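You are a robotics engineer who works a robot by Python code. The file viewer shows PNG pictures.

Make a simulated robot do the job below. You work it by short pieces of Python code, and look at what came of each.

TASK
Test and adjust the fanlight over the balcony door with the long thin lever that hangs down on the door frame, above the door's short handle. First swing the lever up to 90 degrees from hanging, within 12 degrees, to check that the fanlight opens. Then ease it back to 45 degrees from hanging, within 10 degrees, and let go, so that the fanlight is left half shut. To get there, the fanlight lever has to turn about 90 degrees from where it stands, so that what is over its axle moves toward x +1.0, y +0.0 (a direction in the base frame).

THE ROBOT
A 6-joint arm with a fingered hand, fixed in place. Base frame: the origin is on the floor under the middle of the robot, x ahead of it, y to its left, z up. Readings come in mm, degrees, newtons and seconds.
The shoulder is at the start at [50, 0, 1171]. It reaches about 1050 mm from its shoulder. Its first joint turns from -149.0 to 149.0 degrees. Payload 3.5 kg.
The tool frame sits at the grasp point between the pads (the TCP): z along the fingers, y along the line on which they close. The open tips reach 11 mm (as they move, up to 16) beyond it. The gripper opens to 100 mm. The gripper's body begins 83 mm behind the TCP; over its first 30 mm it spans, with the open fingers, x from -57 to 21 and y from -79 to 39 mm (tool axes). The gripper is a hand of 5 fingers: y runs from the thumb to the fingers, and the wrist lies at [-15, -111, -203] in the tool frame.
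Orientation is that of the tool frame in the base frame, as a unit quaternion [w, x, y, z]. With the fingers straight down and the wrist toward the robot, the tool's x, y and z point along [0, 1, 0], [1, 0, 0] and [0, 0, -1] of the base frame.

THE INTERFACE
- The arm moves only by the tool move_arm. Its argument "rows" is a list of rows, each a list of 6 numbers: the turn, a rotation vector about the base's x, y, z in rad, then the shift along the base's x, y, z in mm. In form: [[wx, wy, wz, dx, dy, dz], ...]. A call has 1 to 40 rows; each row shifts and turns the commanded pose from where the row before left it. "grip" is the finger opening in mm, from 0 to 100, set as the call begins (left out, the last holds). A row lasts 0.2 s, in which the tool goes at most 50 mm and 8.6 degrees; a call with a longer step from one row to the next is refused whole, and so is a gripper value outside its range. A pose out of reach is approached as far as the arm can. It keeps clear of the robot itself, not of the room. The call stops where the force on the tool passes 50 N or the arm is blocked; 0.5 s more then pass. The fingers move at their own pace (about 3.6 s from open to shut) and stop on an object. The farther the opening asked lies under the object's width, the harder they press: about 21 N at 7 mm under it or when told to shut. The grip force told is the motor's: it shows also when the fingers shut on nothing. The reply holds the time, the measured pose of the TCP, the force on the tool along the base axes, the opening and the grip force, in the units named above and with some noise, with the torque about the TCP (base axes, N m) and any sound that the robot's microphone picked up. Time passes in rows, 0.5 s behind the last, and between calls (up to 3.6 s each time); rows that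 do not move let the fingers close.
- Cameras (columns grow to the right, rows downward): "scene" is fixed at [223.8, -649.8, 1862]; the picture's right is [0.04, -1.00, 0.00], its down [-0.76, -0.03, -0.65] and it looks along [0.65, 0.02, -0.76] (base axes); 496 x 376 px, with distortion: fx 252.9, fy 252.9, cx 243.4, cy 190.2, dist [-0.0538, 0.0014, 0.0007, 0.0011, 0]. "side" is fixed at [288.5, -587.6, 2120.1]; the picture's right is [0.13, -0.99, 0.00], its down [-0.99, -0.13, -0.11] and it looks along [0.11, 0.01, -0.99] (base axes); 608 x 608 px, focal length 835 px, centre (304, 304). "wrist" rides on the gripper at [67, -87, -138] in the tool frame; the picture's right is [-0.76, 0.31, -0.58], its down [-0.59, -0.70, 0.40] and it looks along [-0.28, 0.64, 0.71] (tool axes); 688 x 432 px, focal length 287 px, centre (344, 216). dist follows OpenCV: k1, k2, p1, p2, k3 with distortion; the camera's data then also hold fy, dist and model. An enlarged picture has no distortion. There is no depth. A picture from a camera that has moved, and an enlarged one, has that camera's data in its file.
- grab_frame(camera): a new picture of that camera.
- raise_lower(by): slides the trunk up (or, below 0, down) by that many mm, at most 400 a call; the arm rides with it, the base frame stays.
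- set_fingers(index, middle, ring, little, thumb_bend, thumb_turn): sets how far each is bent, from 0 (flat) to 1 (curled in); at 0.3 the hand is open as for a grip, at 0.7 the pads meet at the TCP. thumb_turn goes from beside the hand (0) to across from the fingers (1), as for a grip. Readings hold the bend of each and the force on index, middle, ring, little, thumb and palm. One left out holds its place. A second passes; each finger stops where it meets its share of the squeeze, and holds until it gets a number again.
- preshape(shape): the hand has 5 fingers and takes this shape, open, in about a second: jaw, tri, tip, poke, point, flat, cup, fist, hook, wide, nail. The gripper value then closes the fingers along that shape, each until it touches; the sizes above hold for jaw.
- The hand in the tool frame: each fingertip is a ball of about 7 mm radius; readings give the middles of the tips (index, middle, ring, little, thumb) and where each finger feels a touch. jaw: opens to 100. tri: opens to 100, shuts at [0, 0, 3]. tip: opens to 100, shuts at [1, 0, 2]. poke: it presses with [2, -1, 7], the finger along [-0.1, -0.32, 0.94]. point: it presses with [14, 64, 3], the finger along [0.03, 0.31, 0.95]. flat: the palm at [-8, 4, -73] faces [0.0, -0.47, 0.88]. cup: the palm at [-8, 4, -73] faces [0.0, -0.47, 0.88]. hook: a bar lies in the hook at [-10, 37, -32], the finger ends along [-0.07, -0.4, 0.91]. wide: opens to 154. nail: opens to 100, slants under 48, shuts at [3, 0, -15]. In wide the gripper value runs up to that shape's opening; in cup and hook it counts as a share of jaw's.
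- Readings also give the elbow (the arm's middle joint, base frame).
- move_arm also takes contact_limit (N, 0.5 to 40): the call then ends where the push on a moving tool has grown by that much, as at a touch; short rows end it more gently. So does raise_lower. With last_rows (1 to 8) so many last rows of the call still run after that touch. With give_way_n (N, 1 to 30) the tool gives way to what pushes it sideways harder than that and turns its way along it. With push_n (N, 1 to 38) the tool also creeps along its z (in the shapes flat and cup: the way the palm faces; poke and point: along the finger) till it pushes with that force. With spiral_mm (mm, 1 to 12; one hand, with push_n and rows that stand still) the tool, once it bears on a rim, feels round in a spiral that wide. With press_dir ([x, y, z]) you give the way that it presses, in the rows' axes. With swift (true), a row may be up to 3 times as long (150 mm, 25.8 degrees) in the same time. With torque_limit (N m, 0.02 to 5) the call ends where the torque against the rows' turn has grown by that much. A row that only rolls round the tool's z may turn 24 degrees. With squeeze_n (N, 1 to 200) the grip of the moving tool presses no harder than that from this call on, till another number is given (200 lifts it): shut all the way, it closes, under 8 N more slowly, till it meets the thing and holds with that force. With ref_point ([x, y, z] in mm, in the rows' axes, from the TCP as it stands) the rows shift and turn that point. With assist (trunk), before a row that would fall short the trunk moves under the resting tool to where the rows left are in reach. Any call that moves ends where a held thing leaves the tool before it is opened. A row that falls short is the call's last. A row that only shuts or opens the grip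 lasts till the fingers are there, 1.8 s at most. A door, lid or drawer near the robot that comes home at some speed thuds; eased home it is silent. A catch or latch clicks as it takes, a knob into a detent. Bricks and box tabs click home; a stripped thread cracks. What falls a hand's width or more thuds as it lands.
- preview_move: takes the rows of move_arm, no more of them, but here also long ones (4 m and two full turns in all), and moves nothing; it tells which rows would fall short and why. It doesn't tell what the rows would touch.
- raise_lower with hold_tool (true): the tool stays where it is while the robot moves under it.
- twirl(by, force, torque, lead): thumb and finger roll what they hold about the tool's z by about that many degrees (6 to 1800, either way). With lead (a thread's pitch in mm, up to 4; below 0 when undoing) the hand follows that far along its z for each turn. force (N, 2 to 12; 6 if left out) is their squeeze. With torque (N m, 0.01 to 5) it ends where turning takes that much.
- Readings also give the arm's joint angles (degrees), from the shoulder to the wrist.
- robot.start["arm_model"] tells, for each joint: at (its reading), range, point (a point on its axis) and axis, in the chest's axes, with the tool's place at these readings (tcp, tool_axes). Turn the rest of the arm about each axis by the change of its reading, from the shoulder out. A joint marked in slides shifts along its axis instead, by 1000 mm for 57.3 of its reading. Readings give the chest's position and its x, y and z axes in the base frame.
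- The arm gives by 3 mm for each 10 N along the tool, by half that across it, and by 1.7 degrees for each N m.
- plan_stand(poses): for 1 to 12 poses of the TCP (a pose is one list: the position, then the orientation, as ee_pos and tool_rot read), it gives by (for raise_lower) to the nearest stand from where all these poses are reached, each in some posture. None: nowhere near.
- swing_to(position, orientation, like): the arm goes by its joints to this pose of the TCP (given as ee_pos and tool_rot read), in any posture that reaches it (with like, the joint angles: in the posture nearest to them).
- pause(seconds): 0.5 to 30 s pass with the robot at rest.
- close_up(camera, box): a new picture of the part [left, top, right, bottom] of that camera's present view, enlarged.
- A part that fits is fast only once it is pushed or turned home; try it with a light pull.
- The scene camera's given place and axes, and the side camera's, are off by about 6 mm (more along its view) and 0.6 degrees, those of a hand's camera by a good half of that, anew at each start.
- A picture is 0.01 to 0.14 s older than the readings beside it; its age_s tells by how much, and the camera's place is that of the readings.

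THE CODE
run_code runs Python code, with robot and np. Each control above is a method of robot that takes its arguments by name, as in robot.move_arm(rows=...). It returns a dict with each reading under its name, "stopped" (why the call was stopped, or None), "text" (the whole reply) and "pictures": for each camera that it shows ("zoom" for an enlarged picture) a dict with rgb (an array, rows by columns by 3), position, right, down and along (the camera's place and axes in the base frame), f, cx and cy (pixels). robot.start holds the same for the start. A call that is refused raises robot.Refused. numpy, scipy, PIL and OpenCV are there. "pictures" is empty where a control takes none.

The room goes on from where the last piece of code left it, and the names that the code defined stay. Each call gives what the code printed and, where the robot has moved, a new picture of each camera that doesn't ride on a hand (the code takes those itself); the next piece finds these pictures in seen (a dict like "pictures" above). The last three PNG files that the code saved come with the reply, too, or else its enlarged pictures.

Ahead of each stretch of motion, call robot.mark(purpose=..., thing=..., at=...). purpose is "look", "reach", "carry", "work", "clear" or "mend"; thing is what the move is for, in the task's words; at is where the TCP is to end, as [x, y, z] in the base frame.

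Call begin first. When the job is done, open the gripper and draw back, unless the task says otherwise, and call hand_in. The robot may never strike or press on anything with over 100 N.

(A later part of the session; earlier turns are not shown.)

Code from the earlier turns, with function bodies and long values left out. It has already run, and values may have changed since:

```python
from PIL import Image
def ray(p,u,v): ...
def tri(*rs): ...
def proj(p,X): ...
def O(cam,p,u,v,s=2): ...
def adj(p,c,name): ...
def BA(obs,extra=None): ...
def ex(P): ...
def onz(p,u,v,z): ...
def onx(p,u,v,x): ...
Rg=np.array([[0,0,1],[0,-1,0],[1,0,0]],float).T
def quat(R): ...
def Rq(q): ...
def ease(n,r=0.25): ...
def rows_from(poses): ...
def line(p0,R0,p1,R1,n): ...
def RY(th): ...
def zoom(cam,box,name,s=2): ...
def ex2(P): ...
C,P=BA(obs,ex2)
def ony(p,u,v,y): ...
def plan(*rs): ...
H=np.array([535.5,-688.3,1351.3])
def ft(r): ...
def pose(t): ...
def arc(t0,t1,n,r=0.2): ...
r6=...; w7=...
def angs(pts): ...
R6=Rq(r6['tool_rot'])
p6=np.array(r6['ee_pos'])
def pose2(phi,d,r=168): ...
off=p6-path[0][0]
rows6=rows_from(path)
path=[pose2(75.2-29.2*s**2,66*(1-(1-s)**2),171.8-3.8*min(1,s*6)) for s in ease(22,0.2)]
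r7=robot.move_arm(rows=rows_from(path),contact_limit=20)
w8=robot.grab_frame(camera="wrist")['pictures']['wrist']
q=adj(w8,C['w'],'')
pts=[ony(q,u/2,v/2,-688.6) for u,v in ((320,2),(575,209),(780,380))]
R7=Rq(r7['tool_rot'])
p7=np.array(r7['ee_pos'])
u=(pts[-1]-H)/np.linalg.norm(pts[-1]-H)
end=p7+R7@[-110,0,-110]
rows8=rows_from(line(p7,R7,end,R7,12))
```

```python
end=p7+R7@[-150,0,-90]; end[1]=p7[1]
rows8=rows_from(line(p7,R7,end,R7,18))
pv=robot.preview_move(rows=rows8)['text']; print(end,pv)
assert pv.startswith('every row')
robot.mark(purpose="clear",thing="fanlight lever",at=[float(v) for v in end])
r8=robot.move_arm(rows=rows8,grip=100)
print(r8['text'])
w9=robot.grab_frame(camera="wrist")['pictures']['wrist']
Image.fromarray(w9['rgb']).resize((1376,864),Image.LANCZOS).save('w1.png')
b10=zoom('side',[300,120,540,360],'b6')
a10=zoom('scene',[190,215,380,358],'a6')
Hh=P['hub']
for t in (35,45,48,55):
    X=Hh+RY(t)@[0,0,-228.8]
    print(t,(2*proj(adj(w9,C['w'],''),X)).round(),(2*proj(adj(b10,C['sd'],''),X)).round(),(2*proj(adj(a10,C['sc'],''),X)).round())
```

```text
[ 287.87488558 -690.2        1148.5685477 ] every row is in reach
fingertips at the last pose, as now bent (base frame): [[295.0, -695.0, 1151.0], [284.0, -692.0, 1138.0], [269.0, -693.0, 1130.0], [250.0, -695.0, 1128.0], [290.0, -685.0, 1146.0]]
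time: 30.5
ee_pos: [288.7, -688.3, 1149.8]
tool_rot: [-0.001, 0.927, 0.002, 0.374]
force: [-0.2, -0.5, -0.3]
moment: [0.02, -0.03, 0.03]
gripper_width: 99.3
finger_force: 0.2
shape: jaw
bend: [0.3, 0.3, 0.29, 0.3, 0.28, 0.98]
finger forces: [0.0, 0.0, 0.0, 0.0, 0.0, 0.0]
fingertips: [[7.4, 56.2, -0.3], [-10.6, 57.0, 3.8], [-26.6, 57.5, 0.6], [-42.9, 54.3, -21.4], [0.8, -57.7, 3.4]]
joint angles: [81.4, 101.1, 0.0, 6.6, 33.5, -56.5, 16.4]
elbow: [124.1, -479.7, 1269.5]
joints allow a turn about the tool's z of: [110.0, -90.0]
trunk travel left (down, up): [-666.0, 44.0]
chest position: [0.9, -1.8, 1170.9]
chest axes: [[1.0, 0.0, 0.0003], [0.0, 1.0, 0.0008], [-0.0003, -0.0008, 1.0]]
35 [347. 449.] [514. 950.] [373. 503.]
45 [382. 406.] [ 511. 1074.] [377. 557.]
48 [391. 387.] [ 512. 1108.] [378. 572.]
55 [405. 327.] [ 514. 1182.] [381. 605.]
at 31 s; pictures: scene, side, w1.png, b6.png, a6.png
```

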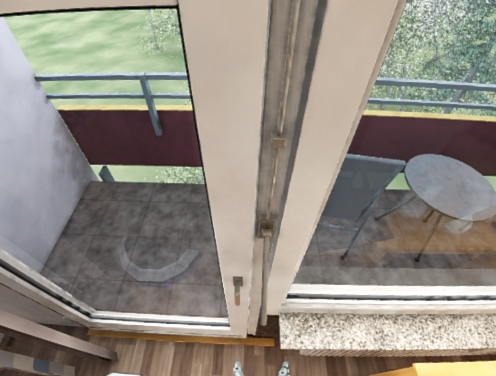

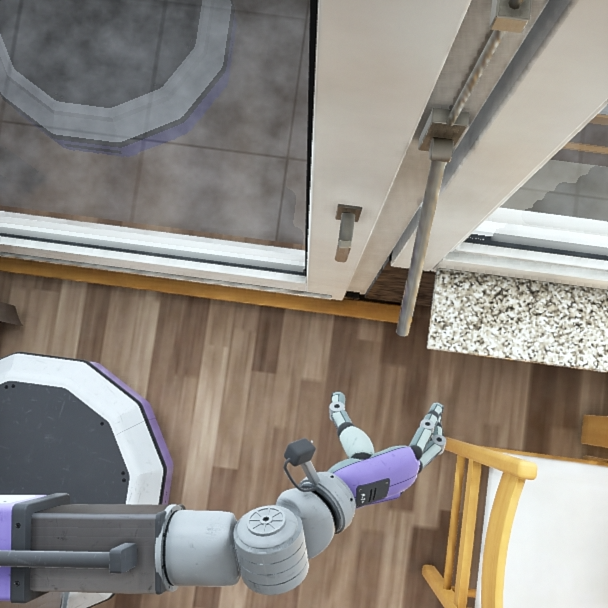

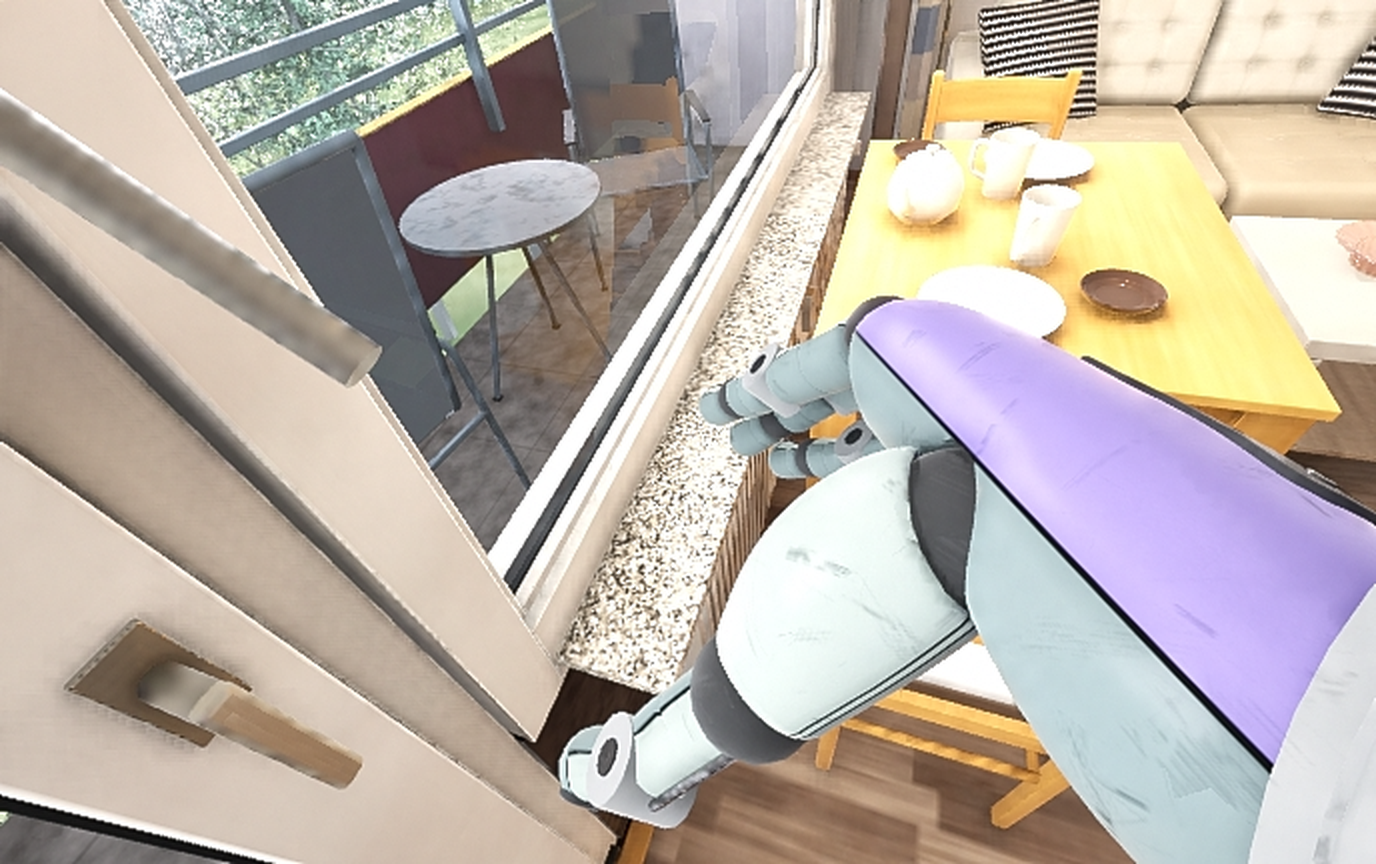

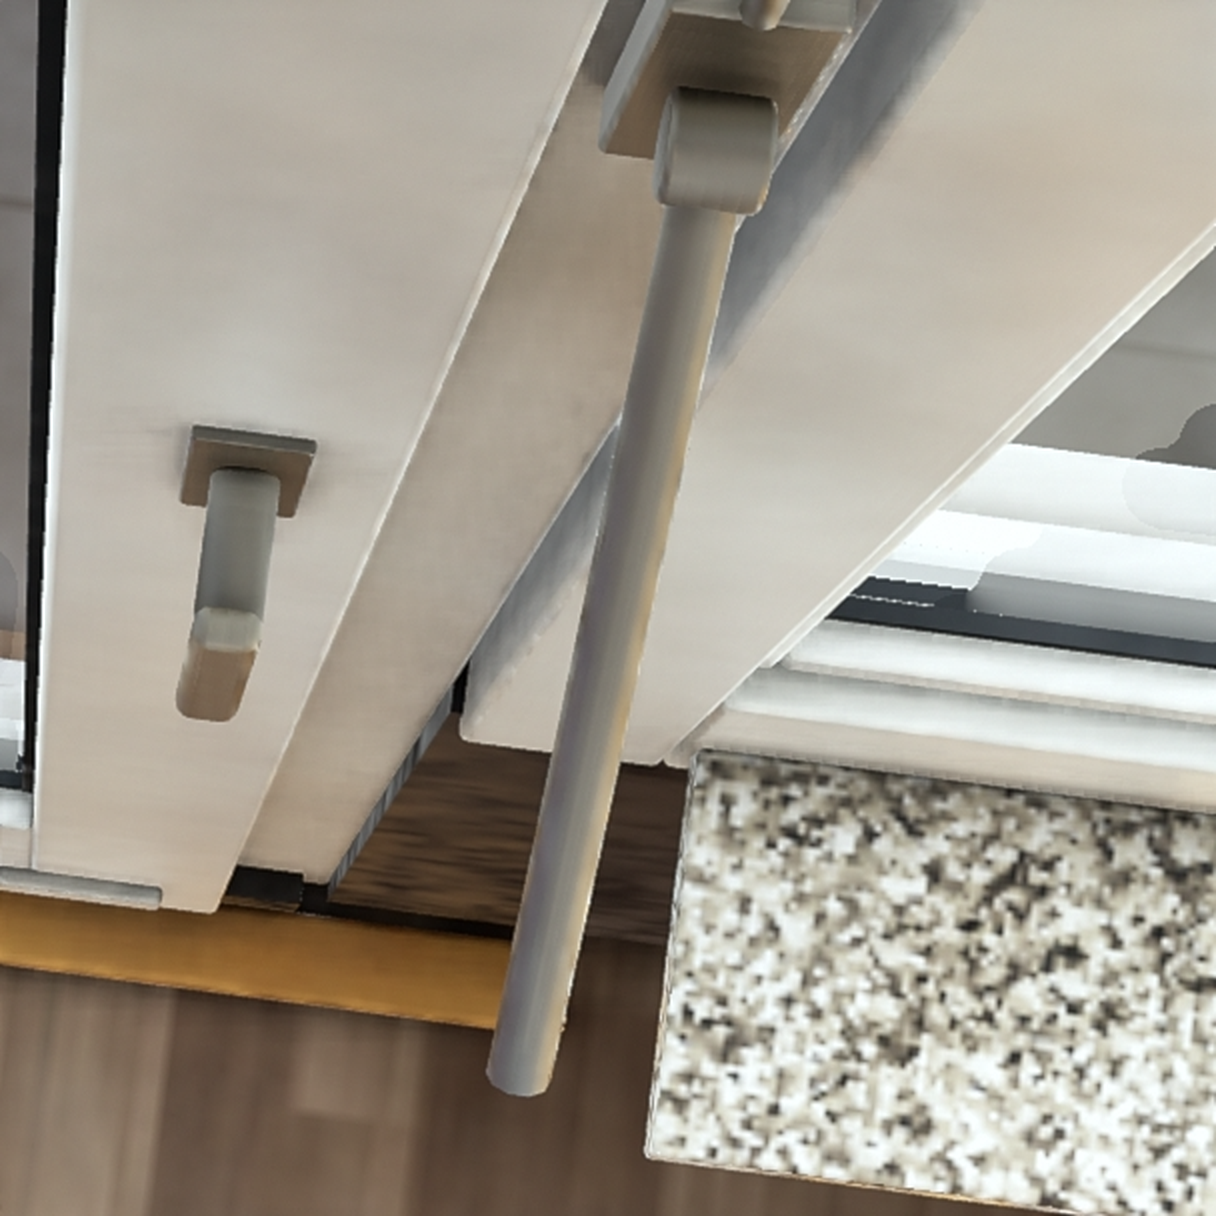

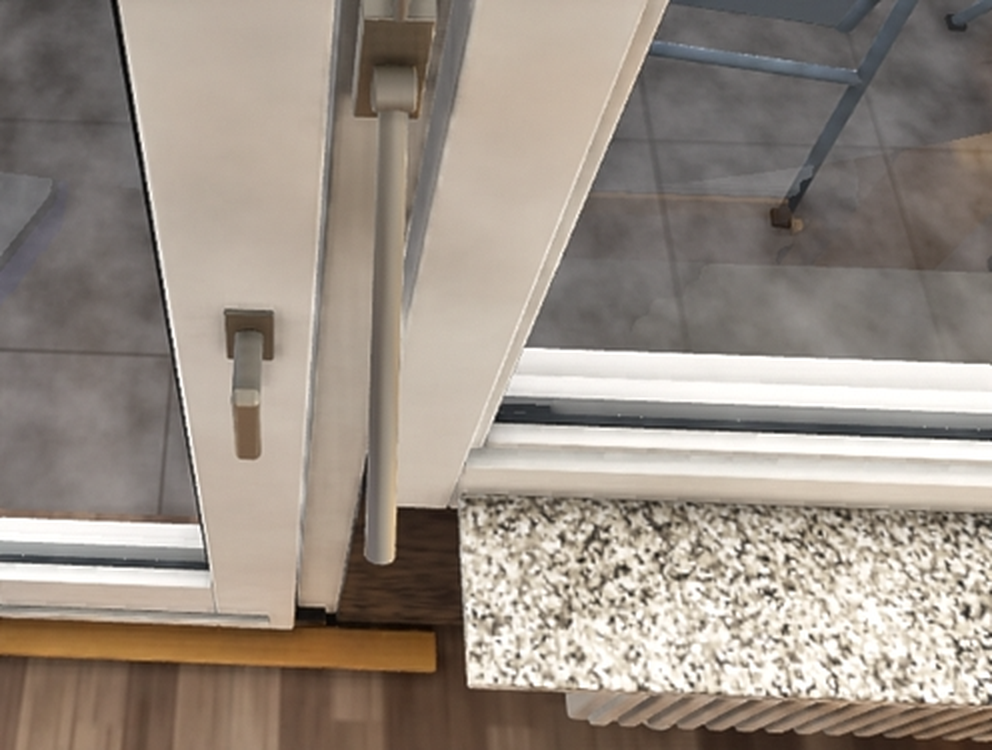

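```python
X,res=tri(ray(adj(w9,C['w'],''),365/2,366/2),ray(adj(b10,C['sd'],''),517/2,1078/2),ray(adj(a10,C['sc'],''),379/2,556/2))
d=X-Hh; print(X,res,np.degrees(np.arctan2(-d[0],-d[2])),np.linalg.norm(d))
```

```text
[ 370.8955249  -687.5501948  1204.33411784] [0.5, 0.6, 0.0] 48.149240210969474 220.5570753626429
at 31 s; pictures: none, as the robot has not moved
```

Request:
hand_in()

```text
Handed in.
```

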